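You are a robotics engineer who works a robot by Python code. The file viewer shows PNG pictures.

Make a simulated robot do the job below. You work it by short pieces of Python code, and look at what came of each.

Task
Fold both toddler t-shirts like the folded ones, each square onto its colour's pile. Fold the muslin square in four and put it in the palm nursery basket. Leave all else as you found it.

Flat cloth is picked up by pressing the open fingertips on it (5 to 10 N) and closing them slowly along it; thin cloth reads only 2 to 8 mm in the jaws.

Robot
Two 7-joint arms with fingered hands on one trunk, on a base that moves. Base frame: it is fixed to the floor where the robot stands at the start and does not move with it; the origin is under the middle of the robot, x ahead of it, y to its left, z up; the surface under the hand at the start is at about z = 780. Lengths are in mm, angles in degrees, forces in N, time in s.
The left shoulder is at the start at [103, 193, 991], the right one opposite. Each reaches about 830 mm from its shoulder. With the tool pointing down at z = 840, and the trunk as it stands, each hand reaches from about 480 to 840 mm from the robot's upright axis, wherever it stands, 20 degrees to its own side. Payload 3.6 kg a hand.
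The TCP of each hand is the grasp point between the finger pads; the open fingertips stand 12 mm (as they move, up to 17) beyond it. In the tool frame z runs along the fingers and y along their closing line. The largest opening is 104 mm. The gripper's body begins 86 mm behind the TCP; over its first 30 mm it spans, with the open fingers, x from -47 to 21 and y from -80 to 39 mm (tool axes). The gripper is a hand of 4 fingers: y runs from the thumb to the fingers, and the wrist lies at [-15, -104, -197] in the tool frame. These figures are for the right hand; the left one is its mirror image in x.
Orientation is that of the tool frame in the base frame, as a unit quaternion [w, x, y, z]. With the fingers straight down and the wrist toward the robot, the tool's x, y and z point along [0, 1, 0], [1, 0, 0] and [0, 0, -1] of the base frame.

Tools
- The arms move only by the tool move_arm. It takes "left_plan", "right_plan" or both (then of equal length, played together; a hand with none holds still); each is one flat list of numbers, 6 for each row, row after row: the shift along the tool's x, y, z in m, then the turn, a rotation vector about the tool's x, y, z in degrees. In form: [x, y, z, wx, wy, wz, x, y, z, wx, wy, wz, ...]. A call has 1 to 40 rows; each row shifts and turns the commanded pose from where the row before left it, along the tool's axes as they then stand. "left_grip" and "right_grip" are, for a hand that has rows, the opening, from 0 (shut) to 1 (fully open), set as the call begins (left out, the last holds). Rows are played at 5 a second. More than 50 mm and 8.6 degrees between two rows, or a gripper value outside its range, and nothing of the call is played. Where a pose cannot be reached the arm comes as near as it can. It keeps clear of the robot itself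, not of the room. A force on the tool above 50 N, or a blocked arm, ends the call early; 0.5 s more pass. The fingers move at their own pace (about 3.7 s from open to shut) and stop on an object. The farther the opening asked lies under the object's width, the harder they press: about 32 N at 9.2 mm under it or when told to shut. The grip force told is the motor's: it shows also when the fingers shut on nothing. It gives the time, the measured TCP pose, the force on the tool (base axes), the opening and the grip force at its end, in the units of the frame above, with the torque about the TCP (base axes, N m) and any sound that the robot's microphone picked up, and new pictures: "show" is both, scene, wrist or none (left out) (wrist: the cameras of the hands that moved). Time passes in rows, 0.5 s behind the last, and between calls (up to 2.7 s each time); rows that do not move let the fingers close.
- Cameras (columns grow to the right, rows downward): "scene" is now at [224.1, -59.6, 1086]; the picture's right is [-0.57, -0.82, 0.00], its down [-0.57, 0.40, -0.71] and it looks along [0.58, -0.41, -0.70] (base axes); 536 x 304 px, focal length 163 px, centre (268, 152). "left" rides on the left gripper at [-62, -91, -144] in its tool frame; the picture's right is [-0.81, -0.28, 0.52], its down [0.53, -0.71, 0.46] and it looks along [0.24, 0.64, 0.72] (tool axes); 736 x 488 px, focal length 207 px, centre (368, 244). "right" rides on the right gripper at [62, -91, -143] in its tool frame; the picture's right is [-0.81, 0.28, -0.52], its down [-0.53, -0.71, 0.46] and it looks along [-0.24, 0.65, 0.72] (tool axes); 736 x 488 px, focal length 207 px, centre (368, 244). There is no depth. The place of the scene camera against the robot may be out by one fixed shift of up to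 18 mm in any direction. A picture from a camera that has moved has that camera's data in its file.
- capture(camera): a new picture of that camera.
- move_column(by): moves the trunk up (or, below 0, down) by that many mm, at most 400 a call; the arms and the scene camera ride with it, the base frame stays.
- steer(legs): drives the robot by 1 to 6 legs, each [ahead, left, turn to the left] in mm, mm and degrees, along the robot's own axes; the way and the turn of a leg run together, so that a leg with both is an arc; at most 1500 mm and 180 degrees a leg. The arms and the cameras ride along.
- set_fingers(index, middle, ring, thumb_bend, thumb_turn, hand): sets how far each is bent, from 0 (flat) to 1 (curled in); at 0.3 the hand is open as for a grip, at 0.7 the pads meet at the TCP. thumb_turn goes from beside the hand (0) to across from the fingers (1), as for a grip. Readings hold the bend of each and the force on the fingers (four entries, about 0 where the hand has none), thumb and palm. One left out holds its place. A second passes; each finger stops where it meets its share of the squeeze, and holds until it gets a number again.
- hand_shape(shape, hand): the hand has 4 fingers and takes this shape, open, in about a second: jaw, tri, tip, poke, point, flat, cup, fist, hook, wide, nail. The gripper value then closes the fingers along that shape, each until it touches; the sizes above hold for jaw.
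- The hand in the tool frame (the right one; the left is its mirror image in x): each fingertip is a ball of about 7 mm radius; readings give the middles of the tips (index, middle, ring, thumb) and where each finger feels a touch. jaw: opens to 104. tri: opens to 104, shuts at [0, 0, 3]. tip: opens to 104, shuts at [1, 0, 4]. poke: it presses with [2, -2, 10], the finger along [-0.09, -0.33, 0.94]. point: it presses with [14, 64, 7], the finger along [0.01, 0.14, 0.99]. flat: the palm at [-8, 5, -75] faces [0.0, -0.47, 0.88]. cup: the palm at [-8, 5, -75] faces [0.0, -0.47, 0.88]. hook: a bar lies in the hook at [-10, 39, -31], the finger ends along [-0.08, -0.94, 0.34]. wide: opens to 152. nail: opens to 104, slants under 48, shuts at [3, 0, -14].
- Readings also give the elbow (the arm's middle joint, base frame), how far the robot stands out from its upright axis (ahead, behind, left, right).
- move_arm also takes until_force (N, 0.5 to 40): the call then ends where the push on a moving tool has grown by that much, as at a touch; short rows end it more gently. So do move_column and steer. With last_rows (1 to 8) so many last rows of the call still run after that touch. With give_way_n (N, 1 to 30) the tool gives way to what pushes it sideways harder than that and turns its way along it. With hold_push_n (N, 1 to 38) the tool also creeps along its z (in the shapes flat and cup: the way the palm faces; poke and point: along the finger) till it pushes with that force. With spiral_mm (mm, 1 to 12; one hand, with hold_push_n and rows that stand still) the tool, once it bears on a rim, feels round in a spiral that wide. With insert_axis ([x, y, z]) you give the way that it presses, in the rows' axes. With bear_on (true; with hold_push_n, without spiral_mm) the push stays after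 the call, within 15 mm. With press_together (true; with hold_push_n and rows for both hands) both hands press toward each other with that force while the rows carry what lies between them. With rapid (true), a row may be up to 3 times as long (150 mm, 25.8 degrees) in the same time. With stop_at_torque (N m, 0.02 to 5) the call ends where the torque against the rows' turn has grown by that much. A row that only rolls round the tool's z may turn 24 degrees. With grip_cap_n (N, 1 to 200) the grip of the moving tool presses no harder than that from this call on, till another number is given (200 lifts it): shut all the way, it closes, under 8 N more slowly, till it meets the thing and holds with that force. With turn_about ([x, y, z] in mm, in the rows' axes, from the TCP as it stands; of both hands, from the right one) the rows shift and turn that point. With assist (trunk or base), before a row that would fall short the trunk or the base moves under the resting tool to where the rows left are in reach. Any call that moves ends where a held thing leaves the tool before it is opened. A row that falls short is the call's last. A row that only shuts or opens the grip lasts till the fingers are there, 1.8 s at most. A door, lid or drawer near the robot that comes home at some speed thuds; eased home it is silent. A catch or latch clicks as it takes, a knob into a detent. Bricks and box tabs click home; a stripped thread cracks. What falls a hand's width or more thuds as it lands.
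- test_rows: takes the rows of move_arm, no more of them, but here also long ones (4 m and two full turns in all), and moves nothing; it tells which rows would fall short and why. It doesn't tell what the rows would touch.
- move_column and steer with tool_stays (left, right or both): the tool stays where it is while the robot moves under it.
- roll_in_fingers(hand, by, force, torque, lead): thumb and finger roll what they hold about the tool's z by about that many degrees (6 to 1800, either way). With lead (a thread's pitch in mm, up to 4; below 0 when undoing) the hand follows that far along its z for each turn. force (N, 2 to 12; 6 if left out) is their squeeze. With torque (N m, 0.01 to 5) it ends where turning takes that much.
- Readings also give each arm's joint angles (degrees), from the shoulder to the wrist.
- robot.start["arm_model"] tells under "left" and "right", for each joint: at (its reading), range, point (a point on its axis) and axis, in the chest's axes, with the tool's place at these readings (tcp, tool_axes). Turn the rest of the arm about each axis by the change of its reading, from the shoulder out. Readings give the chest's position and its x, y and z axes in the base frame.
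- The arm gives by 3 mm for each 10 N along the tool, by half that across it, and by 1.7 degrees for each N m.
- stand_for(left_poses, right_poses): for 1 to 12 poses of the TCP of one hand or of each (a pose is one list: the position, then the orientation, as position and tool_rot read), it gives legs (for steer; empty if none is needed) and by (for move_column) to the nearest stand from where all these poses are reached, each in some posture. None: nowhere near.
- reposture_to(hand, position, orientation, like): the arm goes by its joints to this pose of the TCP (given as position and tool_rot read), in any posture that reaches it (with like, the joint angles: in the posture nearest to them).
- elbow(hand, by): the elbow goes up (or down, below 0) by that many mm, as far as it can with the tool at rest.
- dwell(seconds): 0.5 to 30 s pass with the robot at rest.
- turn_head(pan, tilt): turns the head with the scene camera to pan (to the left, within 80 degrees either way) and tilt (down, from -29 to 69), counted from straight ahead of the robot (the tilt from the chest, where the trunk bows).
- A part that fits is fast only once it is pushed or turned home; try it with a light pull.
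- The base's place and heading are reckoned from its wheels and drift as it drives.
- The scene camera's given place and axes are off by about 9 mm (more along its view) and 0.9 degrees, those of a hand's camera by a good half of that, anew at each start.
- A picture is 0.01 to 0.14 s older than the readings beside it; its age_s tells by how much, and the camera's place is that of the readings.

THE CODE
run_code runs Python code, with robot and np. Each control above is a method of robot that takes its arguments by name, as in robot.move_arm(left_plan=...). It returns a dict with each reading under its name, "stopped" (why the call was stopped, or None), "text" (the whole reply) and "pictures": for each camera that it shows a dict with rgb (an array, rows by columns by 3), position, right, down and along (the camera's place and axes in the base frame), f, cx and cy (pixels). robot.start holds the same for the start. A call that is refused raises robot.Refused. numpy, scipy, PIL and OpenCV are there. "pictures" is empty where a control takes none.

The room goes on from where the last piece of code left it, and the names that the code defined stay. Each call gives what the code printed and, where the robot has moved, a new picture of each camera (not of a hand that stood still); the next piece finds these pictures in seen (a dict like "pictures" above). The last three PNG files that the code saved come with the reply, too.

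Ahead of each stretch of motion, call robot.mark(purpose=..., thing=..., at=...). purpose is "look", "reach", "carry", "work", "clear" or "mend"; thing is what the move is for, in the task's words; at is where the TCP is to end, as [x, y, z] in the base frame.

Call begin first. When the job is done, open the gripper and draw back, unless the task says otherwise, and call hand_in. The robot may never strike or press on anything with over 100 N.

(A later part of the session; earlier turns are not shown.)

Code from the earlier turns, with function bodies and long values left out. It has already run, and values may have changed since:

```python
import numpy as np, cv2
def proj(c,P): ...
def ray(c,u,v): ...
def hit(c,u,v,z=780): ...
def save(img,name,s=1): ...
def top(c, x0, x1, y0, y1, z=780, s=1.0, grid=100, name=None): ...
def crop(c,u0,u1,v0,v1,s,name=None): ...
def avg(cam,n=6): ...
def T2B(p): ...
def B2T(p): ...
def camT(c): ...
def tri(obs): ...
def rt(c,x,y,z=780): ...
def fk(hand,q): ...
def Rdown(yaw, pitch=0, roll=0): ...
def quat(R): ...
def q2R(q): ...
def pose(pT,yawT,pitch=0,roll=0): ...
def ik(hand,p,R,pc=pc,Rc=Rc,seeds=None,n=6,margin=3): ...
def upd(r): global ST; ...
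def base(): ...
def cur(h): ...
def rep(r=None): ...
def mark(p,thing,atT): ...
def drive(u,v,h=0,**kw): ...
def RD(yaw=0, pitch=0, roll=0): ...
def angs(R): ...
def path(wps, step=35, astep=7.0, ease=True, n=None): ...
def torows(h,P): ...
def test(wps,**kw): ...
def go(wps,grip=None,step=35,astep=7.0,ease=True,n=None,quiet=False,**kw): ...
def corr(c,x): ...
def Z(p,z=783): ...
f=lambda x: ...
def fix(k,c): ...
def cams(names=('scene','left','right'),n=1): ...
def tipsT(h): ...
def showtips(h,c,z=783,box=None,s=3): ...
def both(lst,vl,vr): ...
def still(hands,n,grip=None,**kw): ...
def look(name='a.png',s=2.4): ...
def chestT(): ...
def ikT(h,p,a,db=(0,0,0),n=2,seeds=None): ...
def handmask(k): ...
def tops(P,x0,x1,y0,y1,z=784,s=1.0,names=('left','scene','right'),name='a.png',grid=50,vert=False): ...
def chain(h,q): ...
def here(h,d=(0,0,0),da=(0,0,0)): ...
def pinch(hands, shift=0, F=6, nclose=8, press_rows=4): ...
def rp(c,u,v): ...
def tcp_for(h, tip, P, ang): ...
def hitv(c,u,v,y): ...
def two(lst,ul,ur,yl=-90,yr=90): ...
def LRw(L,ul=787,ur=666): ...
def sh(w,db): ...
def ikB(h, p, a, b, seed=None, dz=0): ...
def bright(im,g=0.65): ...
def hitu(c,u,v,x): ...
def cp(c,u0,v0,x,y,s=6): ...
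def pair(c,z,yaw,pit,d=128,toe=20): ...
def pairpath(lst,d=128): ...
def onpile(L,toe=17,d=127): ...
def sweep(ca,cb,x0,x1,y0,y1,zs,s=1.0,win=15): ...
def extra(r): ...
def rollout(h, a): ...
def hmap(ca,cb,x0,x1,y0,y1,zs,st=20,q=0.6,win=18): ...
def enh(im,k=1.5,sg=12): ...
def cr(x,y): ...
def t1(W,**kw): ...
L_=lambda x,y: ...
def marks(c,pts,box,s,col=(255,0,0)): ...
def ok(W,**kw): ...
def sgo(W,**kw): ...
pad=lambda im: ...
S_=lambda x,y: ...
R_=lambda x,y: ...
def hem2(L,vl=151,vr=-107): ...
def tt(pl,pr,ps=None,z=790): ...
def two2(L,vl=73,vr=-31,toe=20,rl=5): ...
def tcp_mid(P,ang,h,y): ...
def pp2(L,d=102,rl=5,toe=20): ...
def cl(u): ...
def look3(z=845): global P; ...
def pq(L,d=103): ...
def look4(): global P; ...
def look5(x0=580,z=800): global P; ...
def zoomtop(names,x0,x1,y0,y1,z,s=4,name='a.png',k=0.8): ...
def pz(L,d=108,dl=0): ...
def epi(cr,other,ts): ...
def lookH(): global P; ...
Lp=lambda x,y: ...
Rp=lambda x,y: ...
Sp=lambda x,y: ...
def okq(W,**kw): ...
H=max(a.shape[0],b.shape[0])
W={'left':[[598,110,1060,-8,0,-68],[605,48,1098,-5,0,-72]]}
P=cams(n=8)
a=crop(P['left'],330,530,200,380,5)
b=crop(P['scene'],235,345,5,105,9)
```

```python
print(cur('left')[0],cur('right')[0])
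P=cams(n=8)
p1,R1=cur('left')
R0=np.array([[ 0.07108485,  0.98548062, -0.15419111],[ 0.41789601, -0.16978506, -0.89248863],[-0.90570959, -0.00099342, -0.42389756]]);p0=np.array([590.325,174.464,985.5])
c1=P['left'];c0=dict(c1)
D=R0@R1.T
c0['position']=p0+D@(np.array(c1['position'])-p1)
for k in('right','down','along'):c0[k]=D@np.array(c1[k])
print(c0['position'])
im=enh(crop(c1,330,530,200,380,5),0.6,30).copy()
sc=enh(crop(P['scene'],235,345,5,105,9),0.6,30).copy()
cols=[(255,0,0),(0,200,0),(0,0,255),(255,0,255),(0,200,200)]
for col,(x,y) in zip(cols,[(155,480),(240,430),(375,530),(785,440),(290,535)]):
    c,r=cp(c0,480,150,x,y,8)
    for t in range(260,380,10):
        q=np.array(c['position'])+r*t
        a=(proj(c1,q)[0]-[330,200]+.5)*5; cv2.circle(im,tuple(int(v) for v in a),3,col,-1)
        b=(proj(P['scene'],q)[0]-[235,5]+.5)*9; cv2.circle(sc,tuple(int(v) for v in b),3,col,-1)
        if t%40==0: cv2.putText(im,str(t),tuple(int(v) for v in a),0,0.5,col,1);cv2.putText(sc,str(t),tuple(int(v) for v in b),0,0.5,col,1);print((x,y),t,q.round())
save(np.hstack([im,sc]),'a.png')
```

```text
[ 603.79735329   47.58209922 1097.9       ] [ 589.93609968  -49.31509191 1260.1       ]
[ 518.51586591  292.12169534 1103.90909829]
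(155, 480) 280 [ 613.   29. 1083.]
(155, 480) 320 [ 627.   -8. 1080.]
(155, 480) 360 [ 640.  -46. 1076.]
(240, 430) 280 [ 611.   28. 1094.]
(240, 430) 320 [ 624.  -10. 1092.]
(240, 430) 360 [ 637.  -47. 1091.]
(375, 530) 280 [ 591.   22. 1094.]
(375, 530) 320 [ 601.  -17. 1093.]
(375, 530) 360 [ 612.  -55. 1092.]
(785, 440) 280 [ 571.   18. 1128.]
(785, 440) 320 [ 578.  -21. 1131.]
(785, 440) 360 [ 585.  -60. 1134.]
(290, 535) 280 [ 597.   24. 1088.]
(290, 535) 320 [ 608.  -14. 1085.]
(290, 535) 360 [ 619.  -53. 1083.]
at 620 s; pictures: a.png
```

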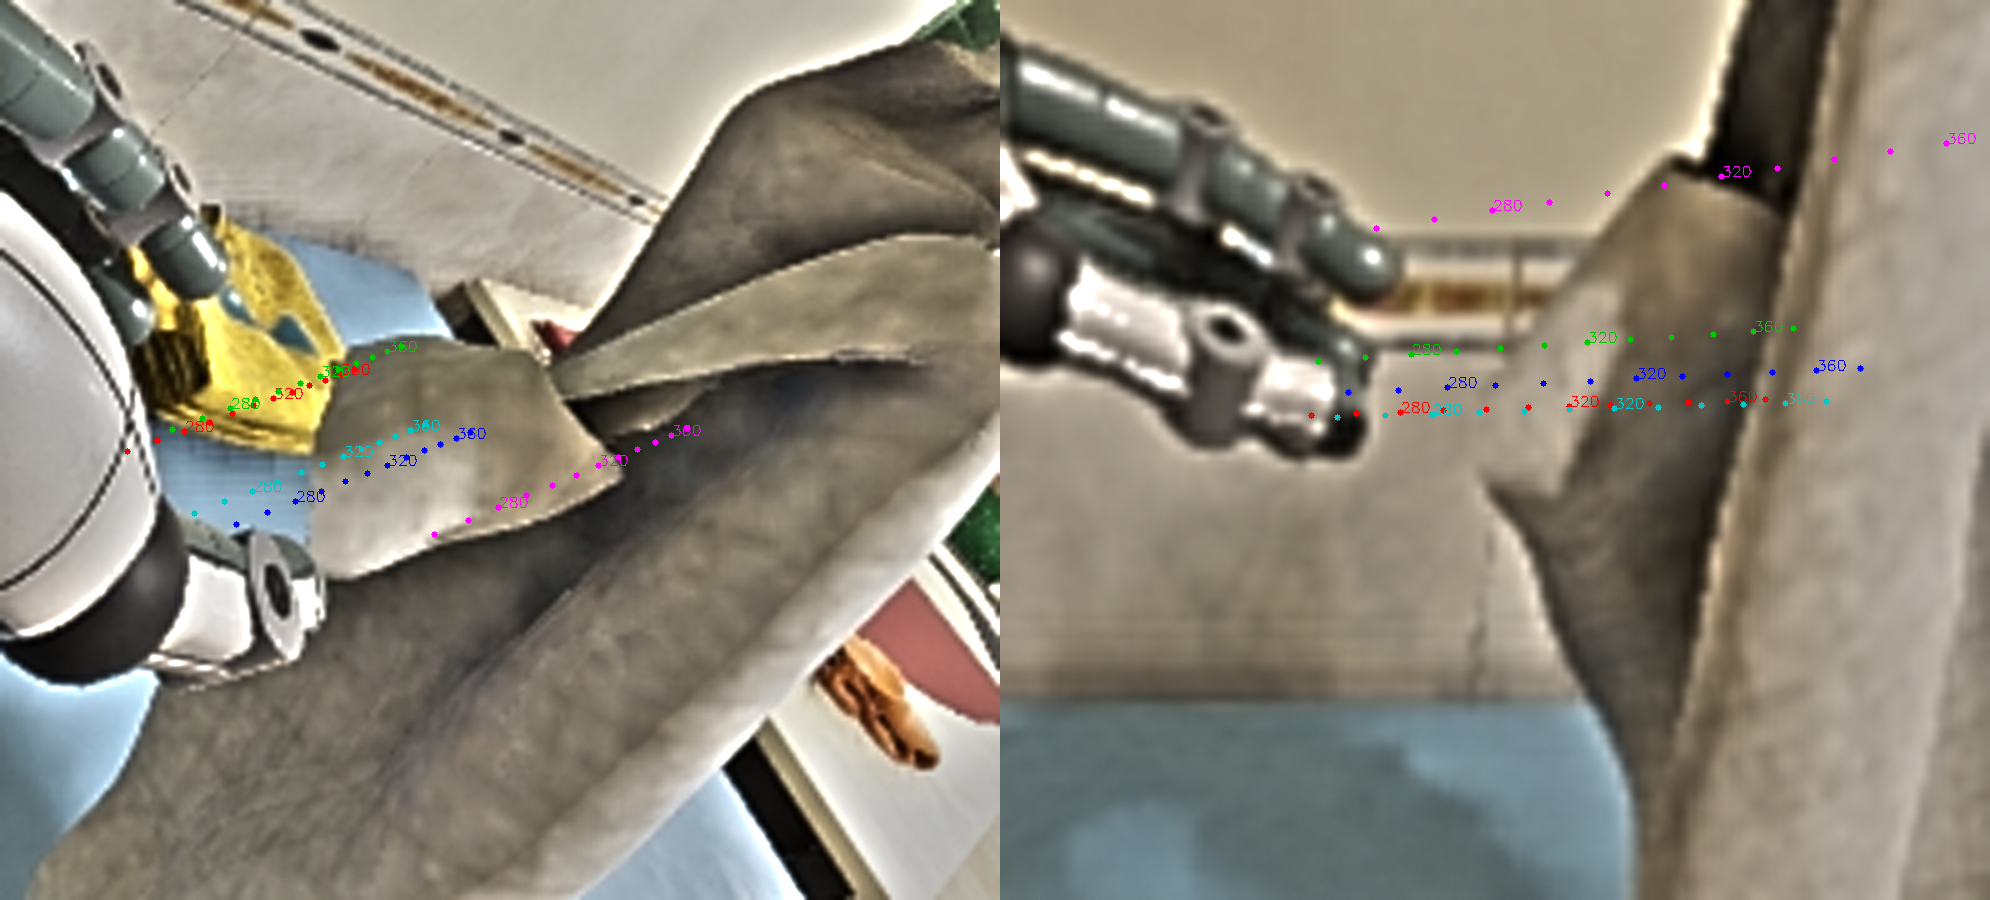

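```python
mark('reach','muslin square (second corner)',(606,-12,1094))
sgo({'left':[[606,20,1098,0,0,-72],[607,-13,1095,3,0,-72]]},grip=0.52,step=15)
P=cams(n=4)
a=np.hstack([enh(crop(P['left'],330,530,200,380,5),0.6,30),enh(crop(P['scene'],235,345,5,105,9),0.6,30)])
save(a,'a.png')
print(tipsT('left').round())
```

```text
l [ 607.3  -12.6 1094.6] ang [  3.   0. -72.] F [ 0.5 -0.   0.4] w 53.0 gf 0.0 ff [0.1, 0.1, 0.1, 0.0, 0.0, 0.1]
r [ 590.1  -49.3 1260.1] ang [115.  10. -15.] F [-0.2 -0.   0.2] w 0.0 gf 32.2 ff [0.1, 0.0, 0.1, 0.0, 0.0, 0.0]
t 622.2 base [58.1 33.4  0. ] chest [ 119.   33. 1126.]
[[ 642.  -16. 1099.]
 [ 641.  -10. 1082.]
 [ 640.   -2. 1068.]
 [ 573.  -17. 1093.]]
at 622 s; pictures: scene, left, a.png
```

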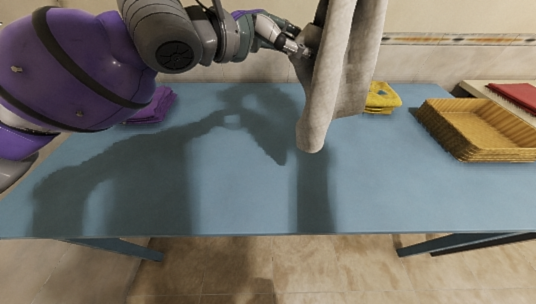

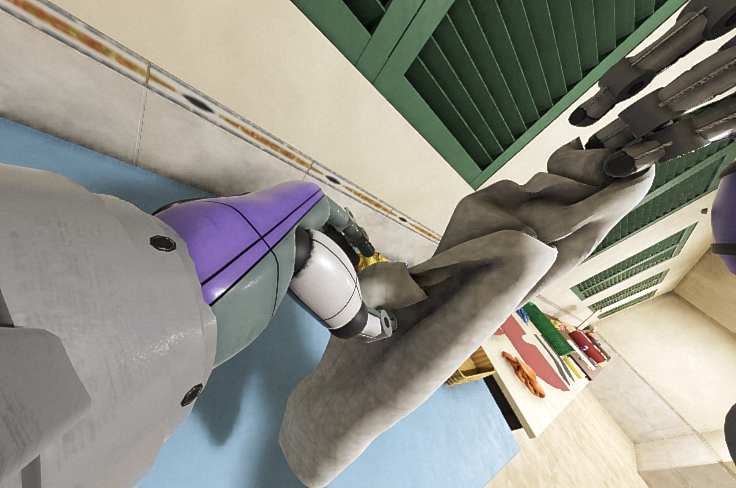

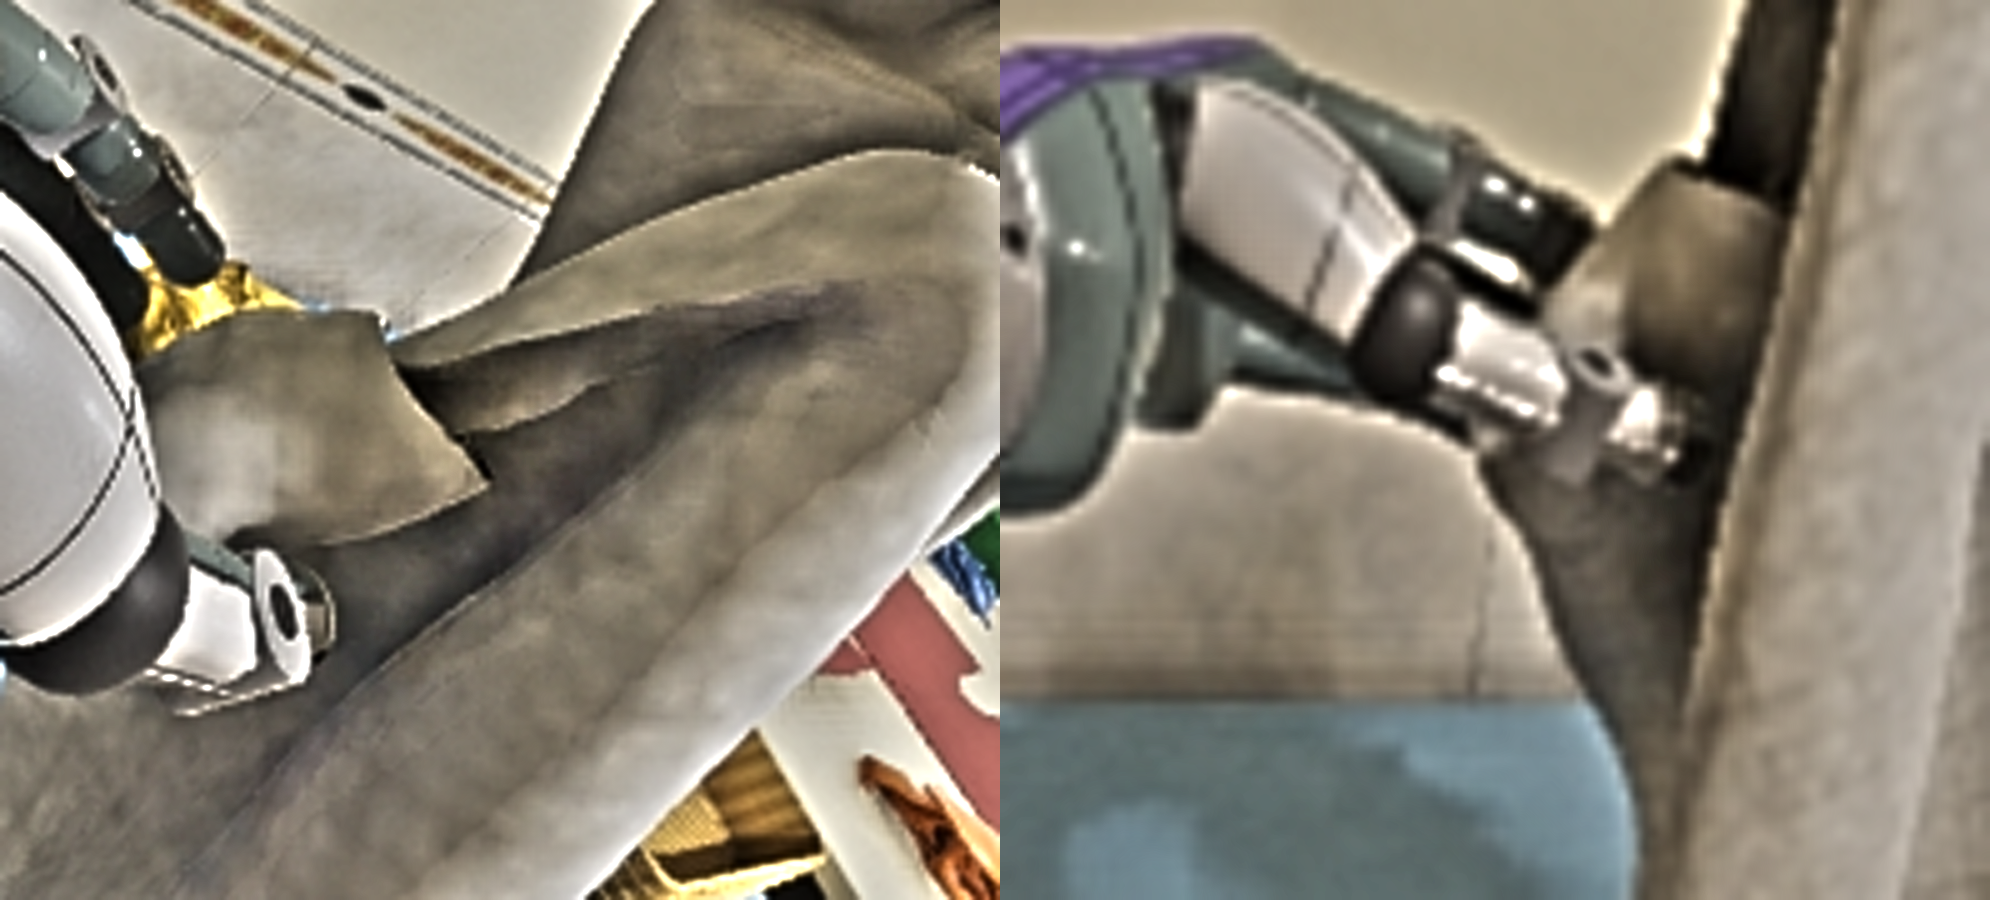

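```python
still(['left'],4,grip=0)
mark('work','muslin square (spread it)',(600,110,1140))
W={'left':[[605,40,1105,0,0,-68],[600,110,1140,-10,0,-58]],'right':[[595,-55,1255,85,10,-5],[600,-65,1235,50,8,12]]}
sgo(W,step=20,astep=6)
P=cams(n=4)
save(cv2.resize(np.asarray(P['scene']['rgb']).astype(np.uint8),None,fx=3,fy=3,interpolation=cv2.INTER_CUBIC),'a.png')
```

```text
l [ 607.1  -12.2 1094.5] ang [  3.  -0. -72.] F [ 0.6 -0.1  0.3] w 0.0 gf 32.4 ff [0.0, 0.1, 0.1, 0.0, 0.0, 0.0]
r [ 590.   -49.4 1260.1] ang [115.  10. -15.] F [-0.3 -0.1  0.1] w 0.0 gf 32.6 ff [0.0, 0.1, 0.0, 0.0, 0.0, 0.0]
t 625.6 base [58.1 33.4  0. ] chest [ 119.   33. 1126.]
l [ 599.9  109.6 1139.8] ang [-10.  -0. -58.] F [ 0.4 -0.6  0. ] w 0.0 gf 32.2 ff [0.0, 0.1, 0.0, 0.0, 0.1, 0.1]
r [ 600.1  -65.4 1235.1] ang [50.  8. 12.] F [-0.2 -0.1 -0.3] w 0.0 gf 32.1 ff [0.1, 0.0, 0.0, 0.0, 0.0, 0.1]
t 629.3 base [58.1 33.4  0. ] chest [ 119.   33. 1126.]
at 632 s; pictures: scene, right, left, a.png
```

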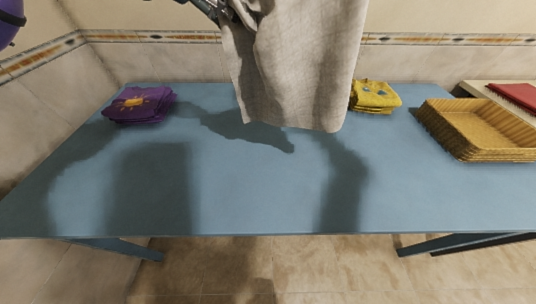

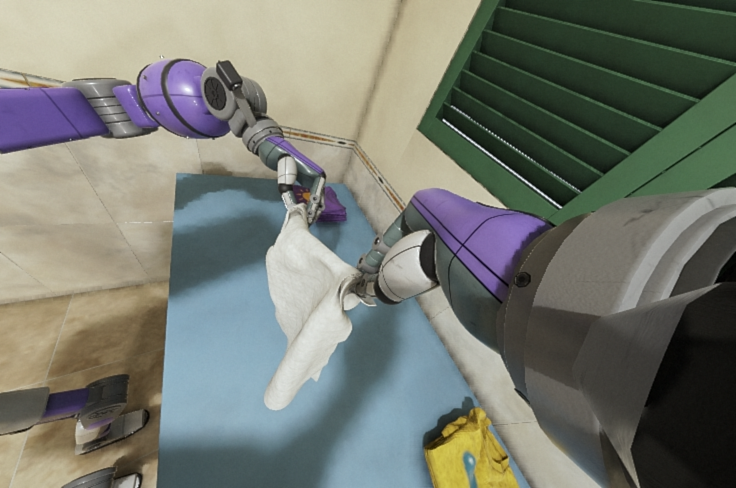

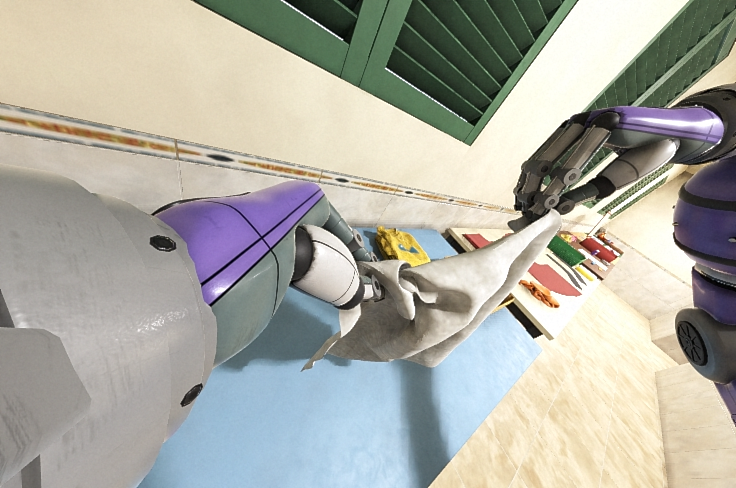

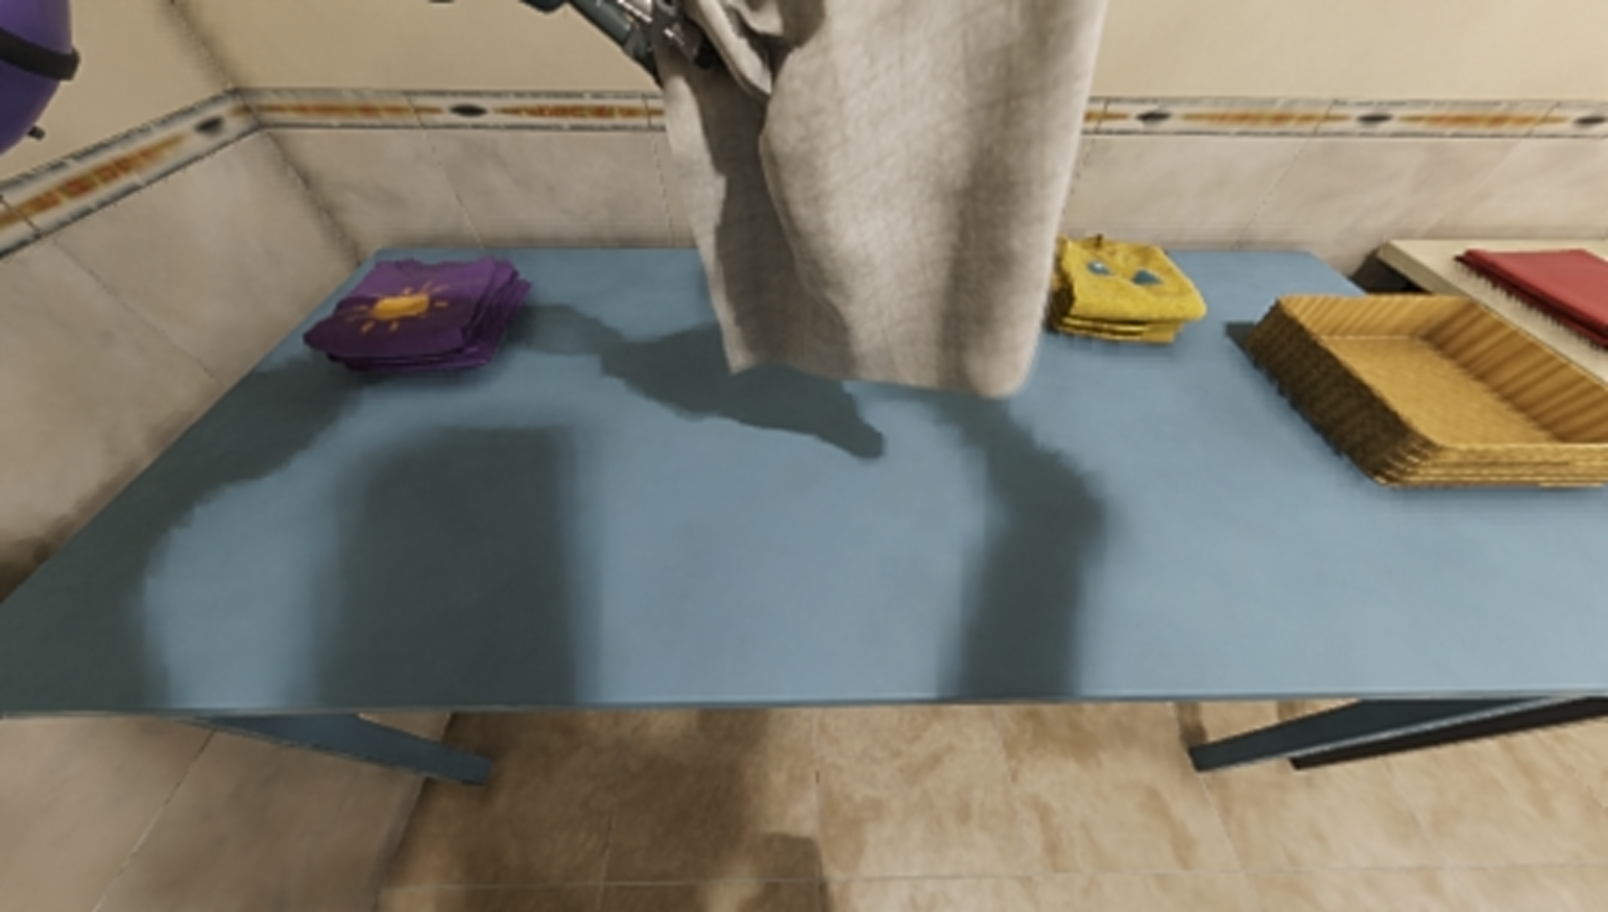

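```python
mark('work','muslin square (spread it)',(610,200,1160))
W={'left':[[608,130,1155,-14,0,-48],[610,230,1160,-20,0,-38]],'right':[[608,-75,1175,38,4,20],[610,-170,1160,25,0,32]]}
sgo(W,step=8,astep=5,ease=False,until_force=1.6)
P=cams(n=4)
print(np.linalg.norm(cur('left')[0]-cur('right')[0]))
save(cv2.resize(np.asarray(P['scene']['rgb']).astype(np.uint8),None,fx=3,fy=3,interpolation=cv2.INTER_CUBIC),'a.png')
```

```text
STOPPED: stopped in row 10 (left hand): the force on the tool changed by as much as was asked; the commanded pose now lies on the row's line, as far along as the tool got
l [ 607.7  132.1 1155.6] ang [-15.   0. -47.] F [ 0.6 -1.5  0.1] w 0.0 gf 31.8 ff [0.1, 0.0, 0.0, 0.2, 0.0, 0.1]
r [ 608.5  -75.7 1173.3] ang [37.  4. 20.] F [ 0.1  0.6 -0.1] w 0.0 gf 31.7 ff [0.0, 0.1, 0.0, 0.0, 0.1, 0.0]
t 635.3 base [58.1 33.4  0. ] chest [ 119.   33. 1127.]
208.6148125133975
at 636 s; pictures: scene, right, left, a.png
```

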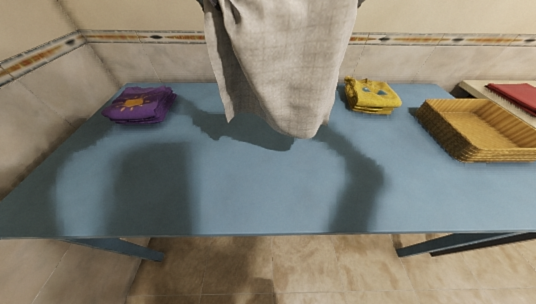

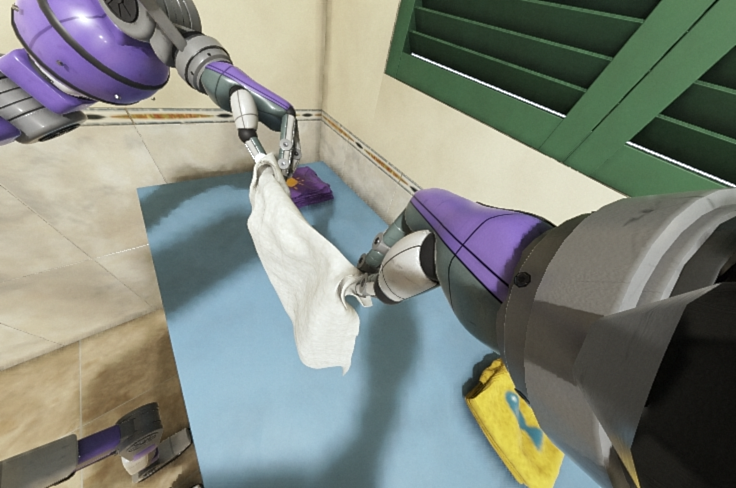

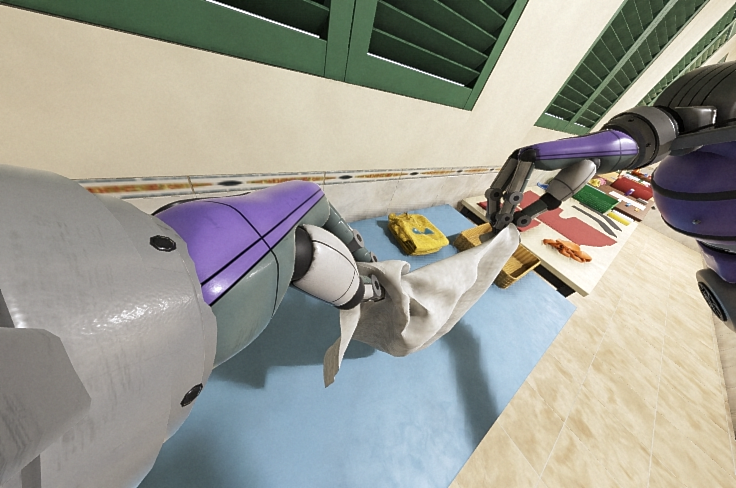

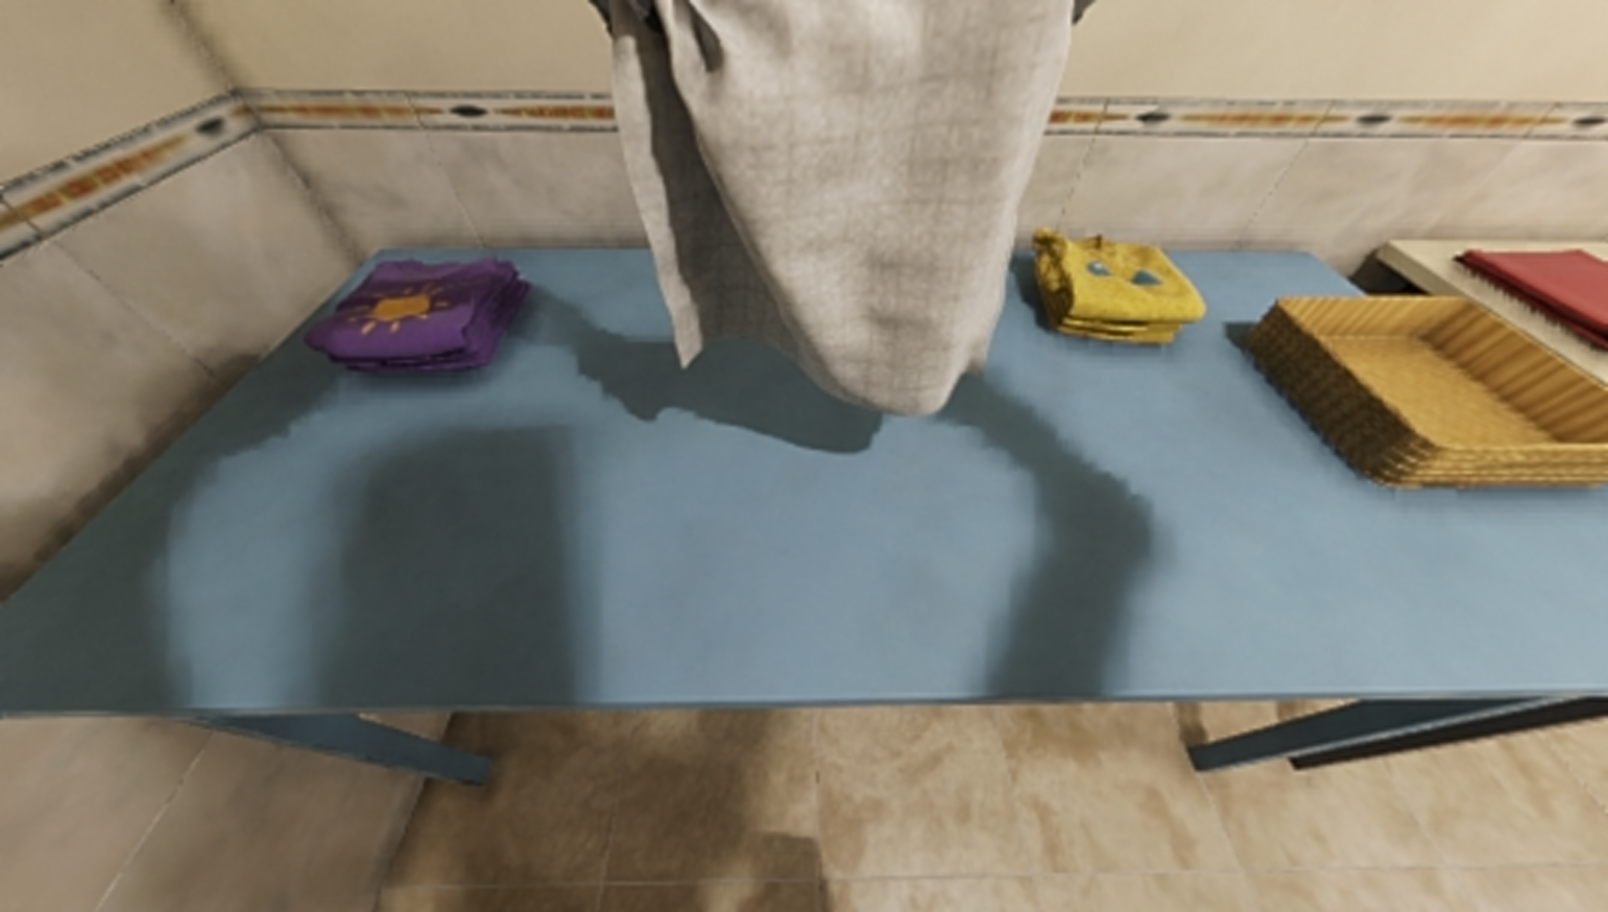

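```python
P=cams(n=10)
save(enh(crop(P['left'],310,540,200,400,7),0.9,25),'a.png')
save(enh(crop(P['right'],225,395,120,385,5),1.5,15),'b.png')
save(enh(crop(P['scene'],190,370,0,150,8),0.9,25),'c.png')
print(tipsT('left').round(),tipsT('right').round())
```

```text
[[ 611.  123. 1157.]
 [ 611.  134. 1144.]
 [ 612.  149. 1134.]
 [ 599.  131. 1153.]] [[ 608.  -66. 1171.]
 [ 614.  -81. 1169.]
 [ 624.  -96. 1163.]
 [ 605.  -78. 1170.]]
at 636 s; pictures: a.png, b.png, c.png
```

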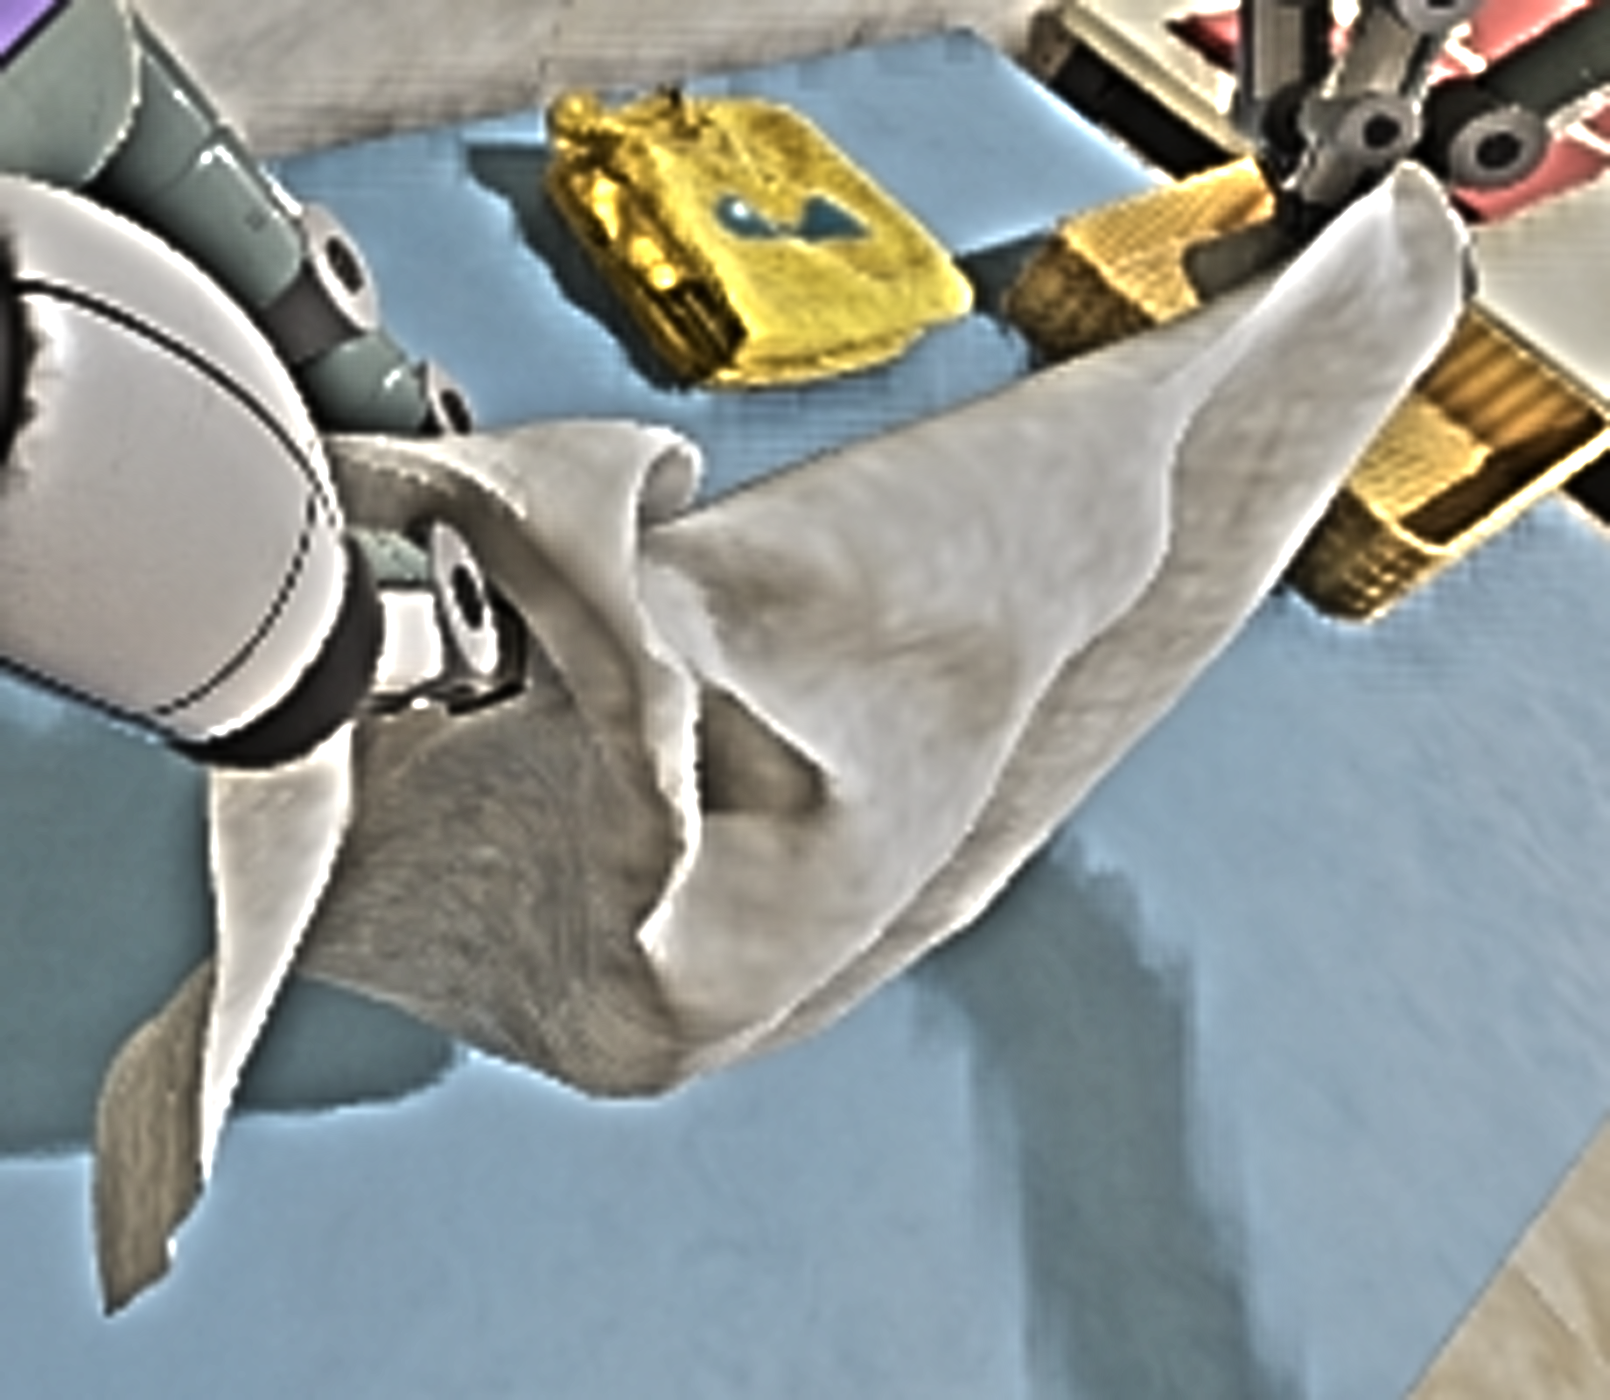

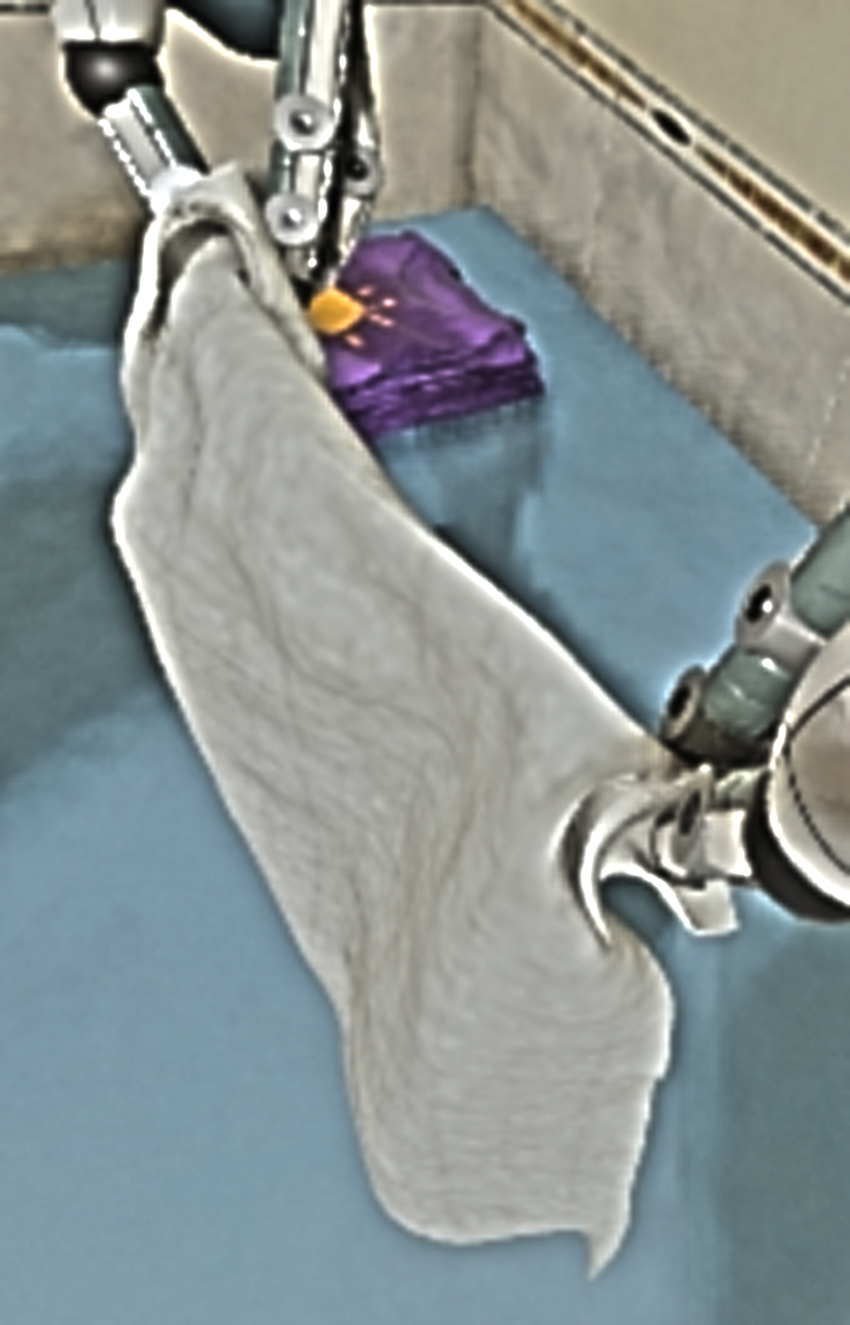

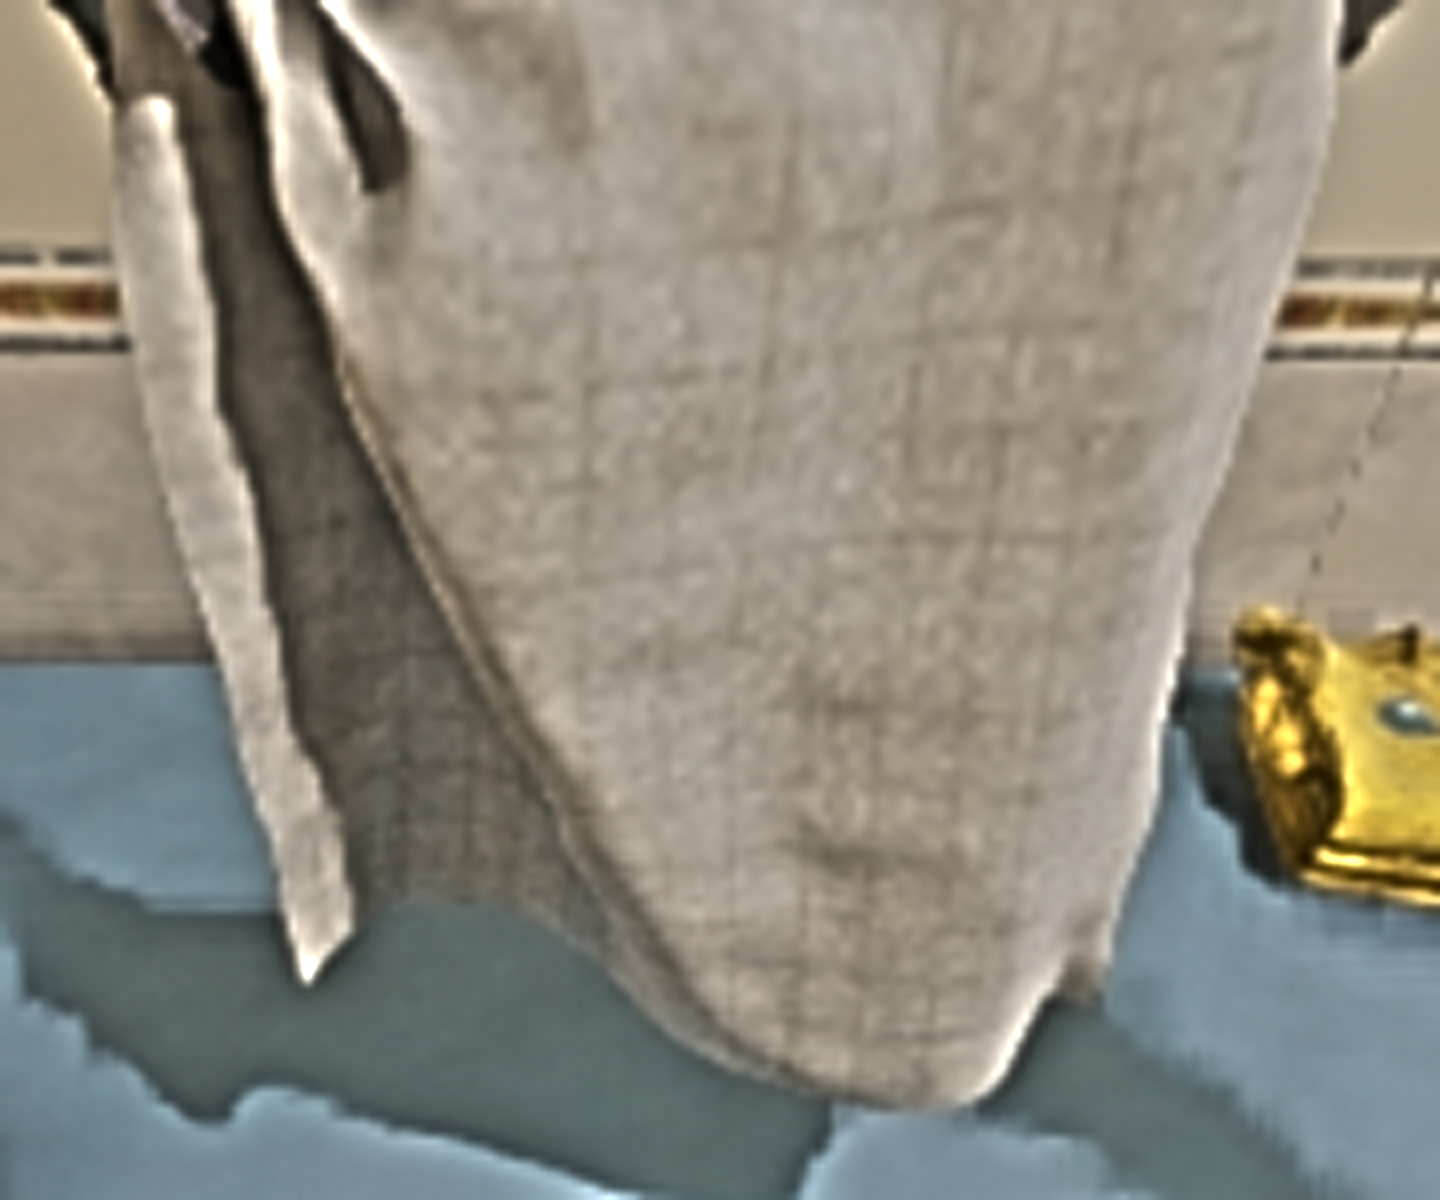

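```python
L_=lambda x,y:cp(P['left'],310,200,x,y,7)
R_=lambda x,y:cp(P['right'],225,120,x,y,5)
S_=lambda x,y:cp(P['scene'],190,0,x,y,8)
print('bl',tri([L_(108,1312),S_(305,985)]))
print('br',tri([R_(595,1278),S_(1095,1000)]))
print('notch',tri([L_(830,790),S_(408,130)]))
print('kink',tri([L_(642,935),S_(345,375)]),tri([L_(642,935),R_(115,510)]))
print('hoodtop',tri([L_(650,430),R_(195,205)]))
print('hem entry',tri([L_(660,530),R_(230,235)]))
print('rtip',tri([L_(1185,250),R_(735,930)]))
for k in('left','right','scene'):print(k,np.round(P[k]['position']))
```

```text
bl (array([587.9, 153.1, 924.5]), array([1.1, 1.1]))
br (array([ 604.9, -105.4,  910.3]), array([2.9, 2.9]))
notch (array([ 565.2,   88.8, 1144.1]), array([1.1, 1.1]))
kink (array([ 566.7,  104.2, 1106.4]), array([3.7, 3.7])) (array([ 560.7,  103.4, 1110.8]), array([6.7, 6.7]))
hoodtop (array([ 593. ,  114.5, 1187.6]), array([5.5, 5.5]))
hem entry (array([ 593.3,  111.3, 1177.8]), array([1.1, 1.1]))
rtip (array([ 620.3,  -83.5, 1138.4]), array([6.1, 6.1]))
left [ 535.  216. 1300.]
right [ 522. -130. 1323.]
scene [ 267.   47. 1200.]
at 636 s; pictures: none, as the robot has not moved
```

```python
mark('work','muslin square (spread it)',(610,160,1150))
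W={'left':[[610,165,1150,-18,0,-42]],'right':[[610,-108,1170,30,2,26]]}
sgo(W,step=2.5,astep=5,ease=False,until_force=3)
P=cams(n=6)
print(np.linalg.norm(cur('left')[0]-cur('right')[0]))
save(enh(crop(P['left'],310,540,200,400,6),0.9,25),'a.png')
save(enh(crop(P['right'],225,395,120,385,4),1.5,15),'b.png')
```

```text
STOPPED: stopped in row 3 (right hand): the force on the tool changed by as much as was asked; the commanded pose now lies on the row's line, as far along as the tool got
l [ 608.4  133.7 1154.6] ang [-16.   0. -46.] F [ 0.4 -3.   0.2] w 0.0 gf 32.1 ff [0.0, 0.0, 0.1, 0.1, 0.1, 0.1]
r [ 608.5  -78.7 1173.1] ang [37.  4. 21.] F [-0.   2.4 -0.5] w 0.0 gf 31.6 ff [0.0, 0.1, 0.1, 0.0, 0.1, 0.0]
t 637.3 base [58.1 33.4  0. ] chest [ 119.   33. 1127.]
213.2702979788794
at 639 s; pictures: scene, a.png, b.png
```

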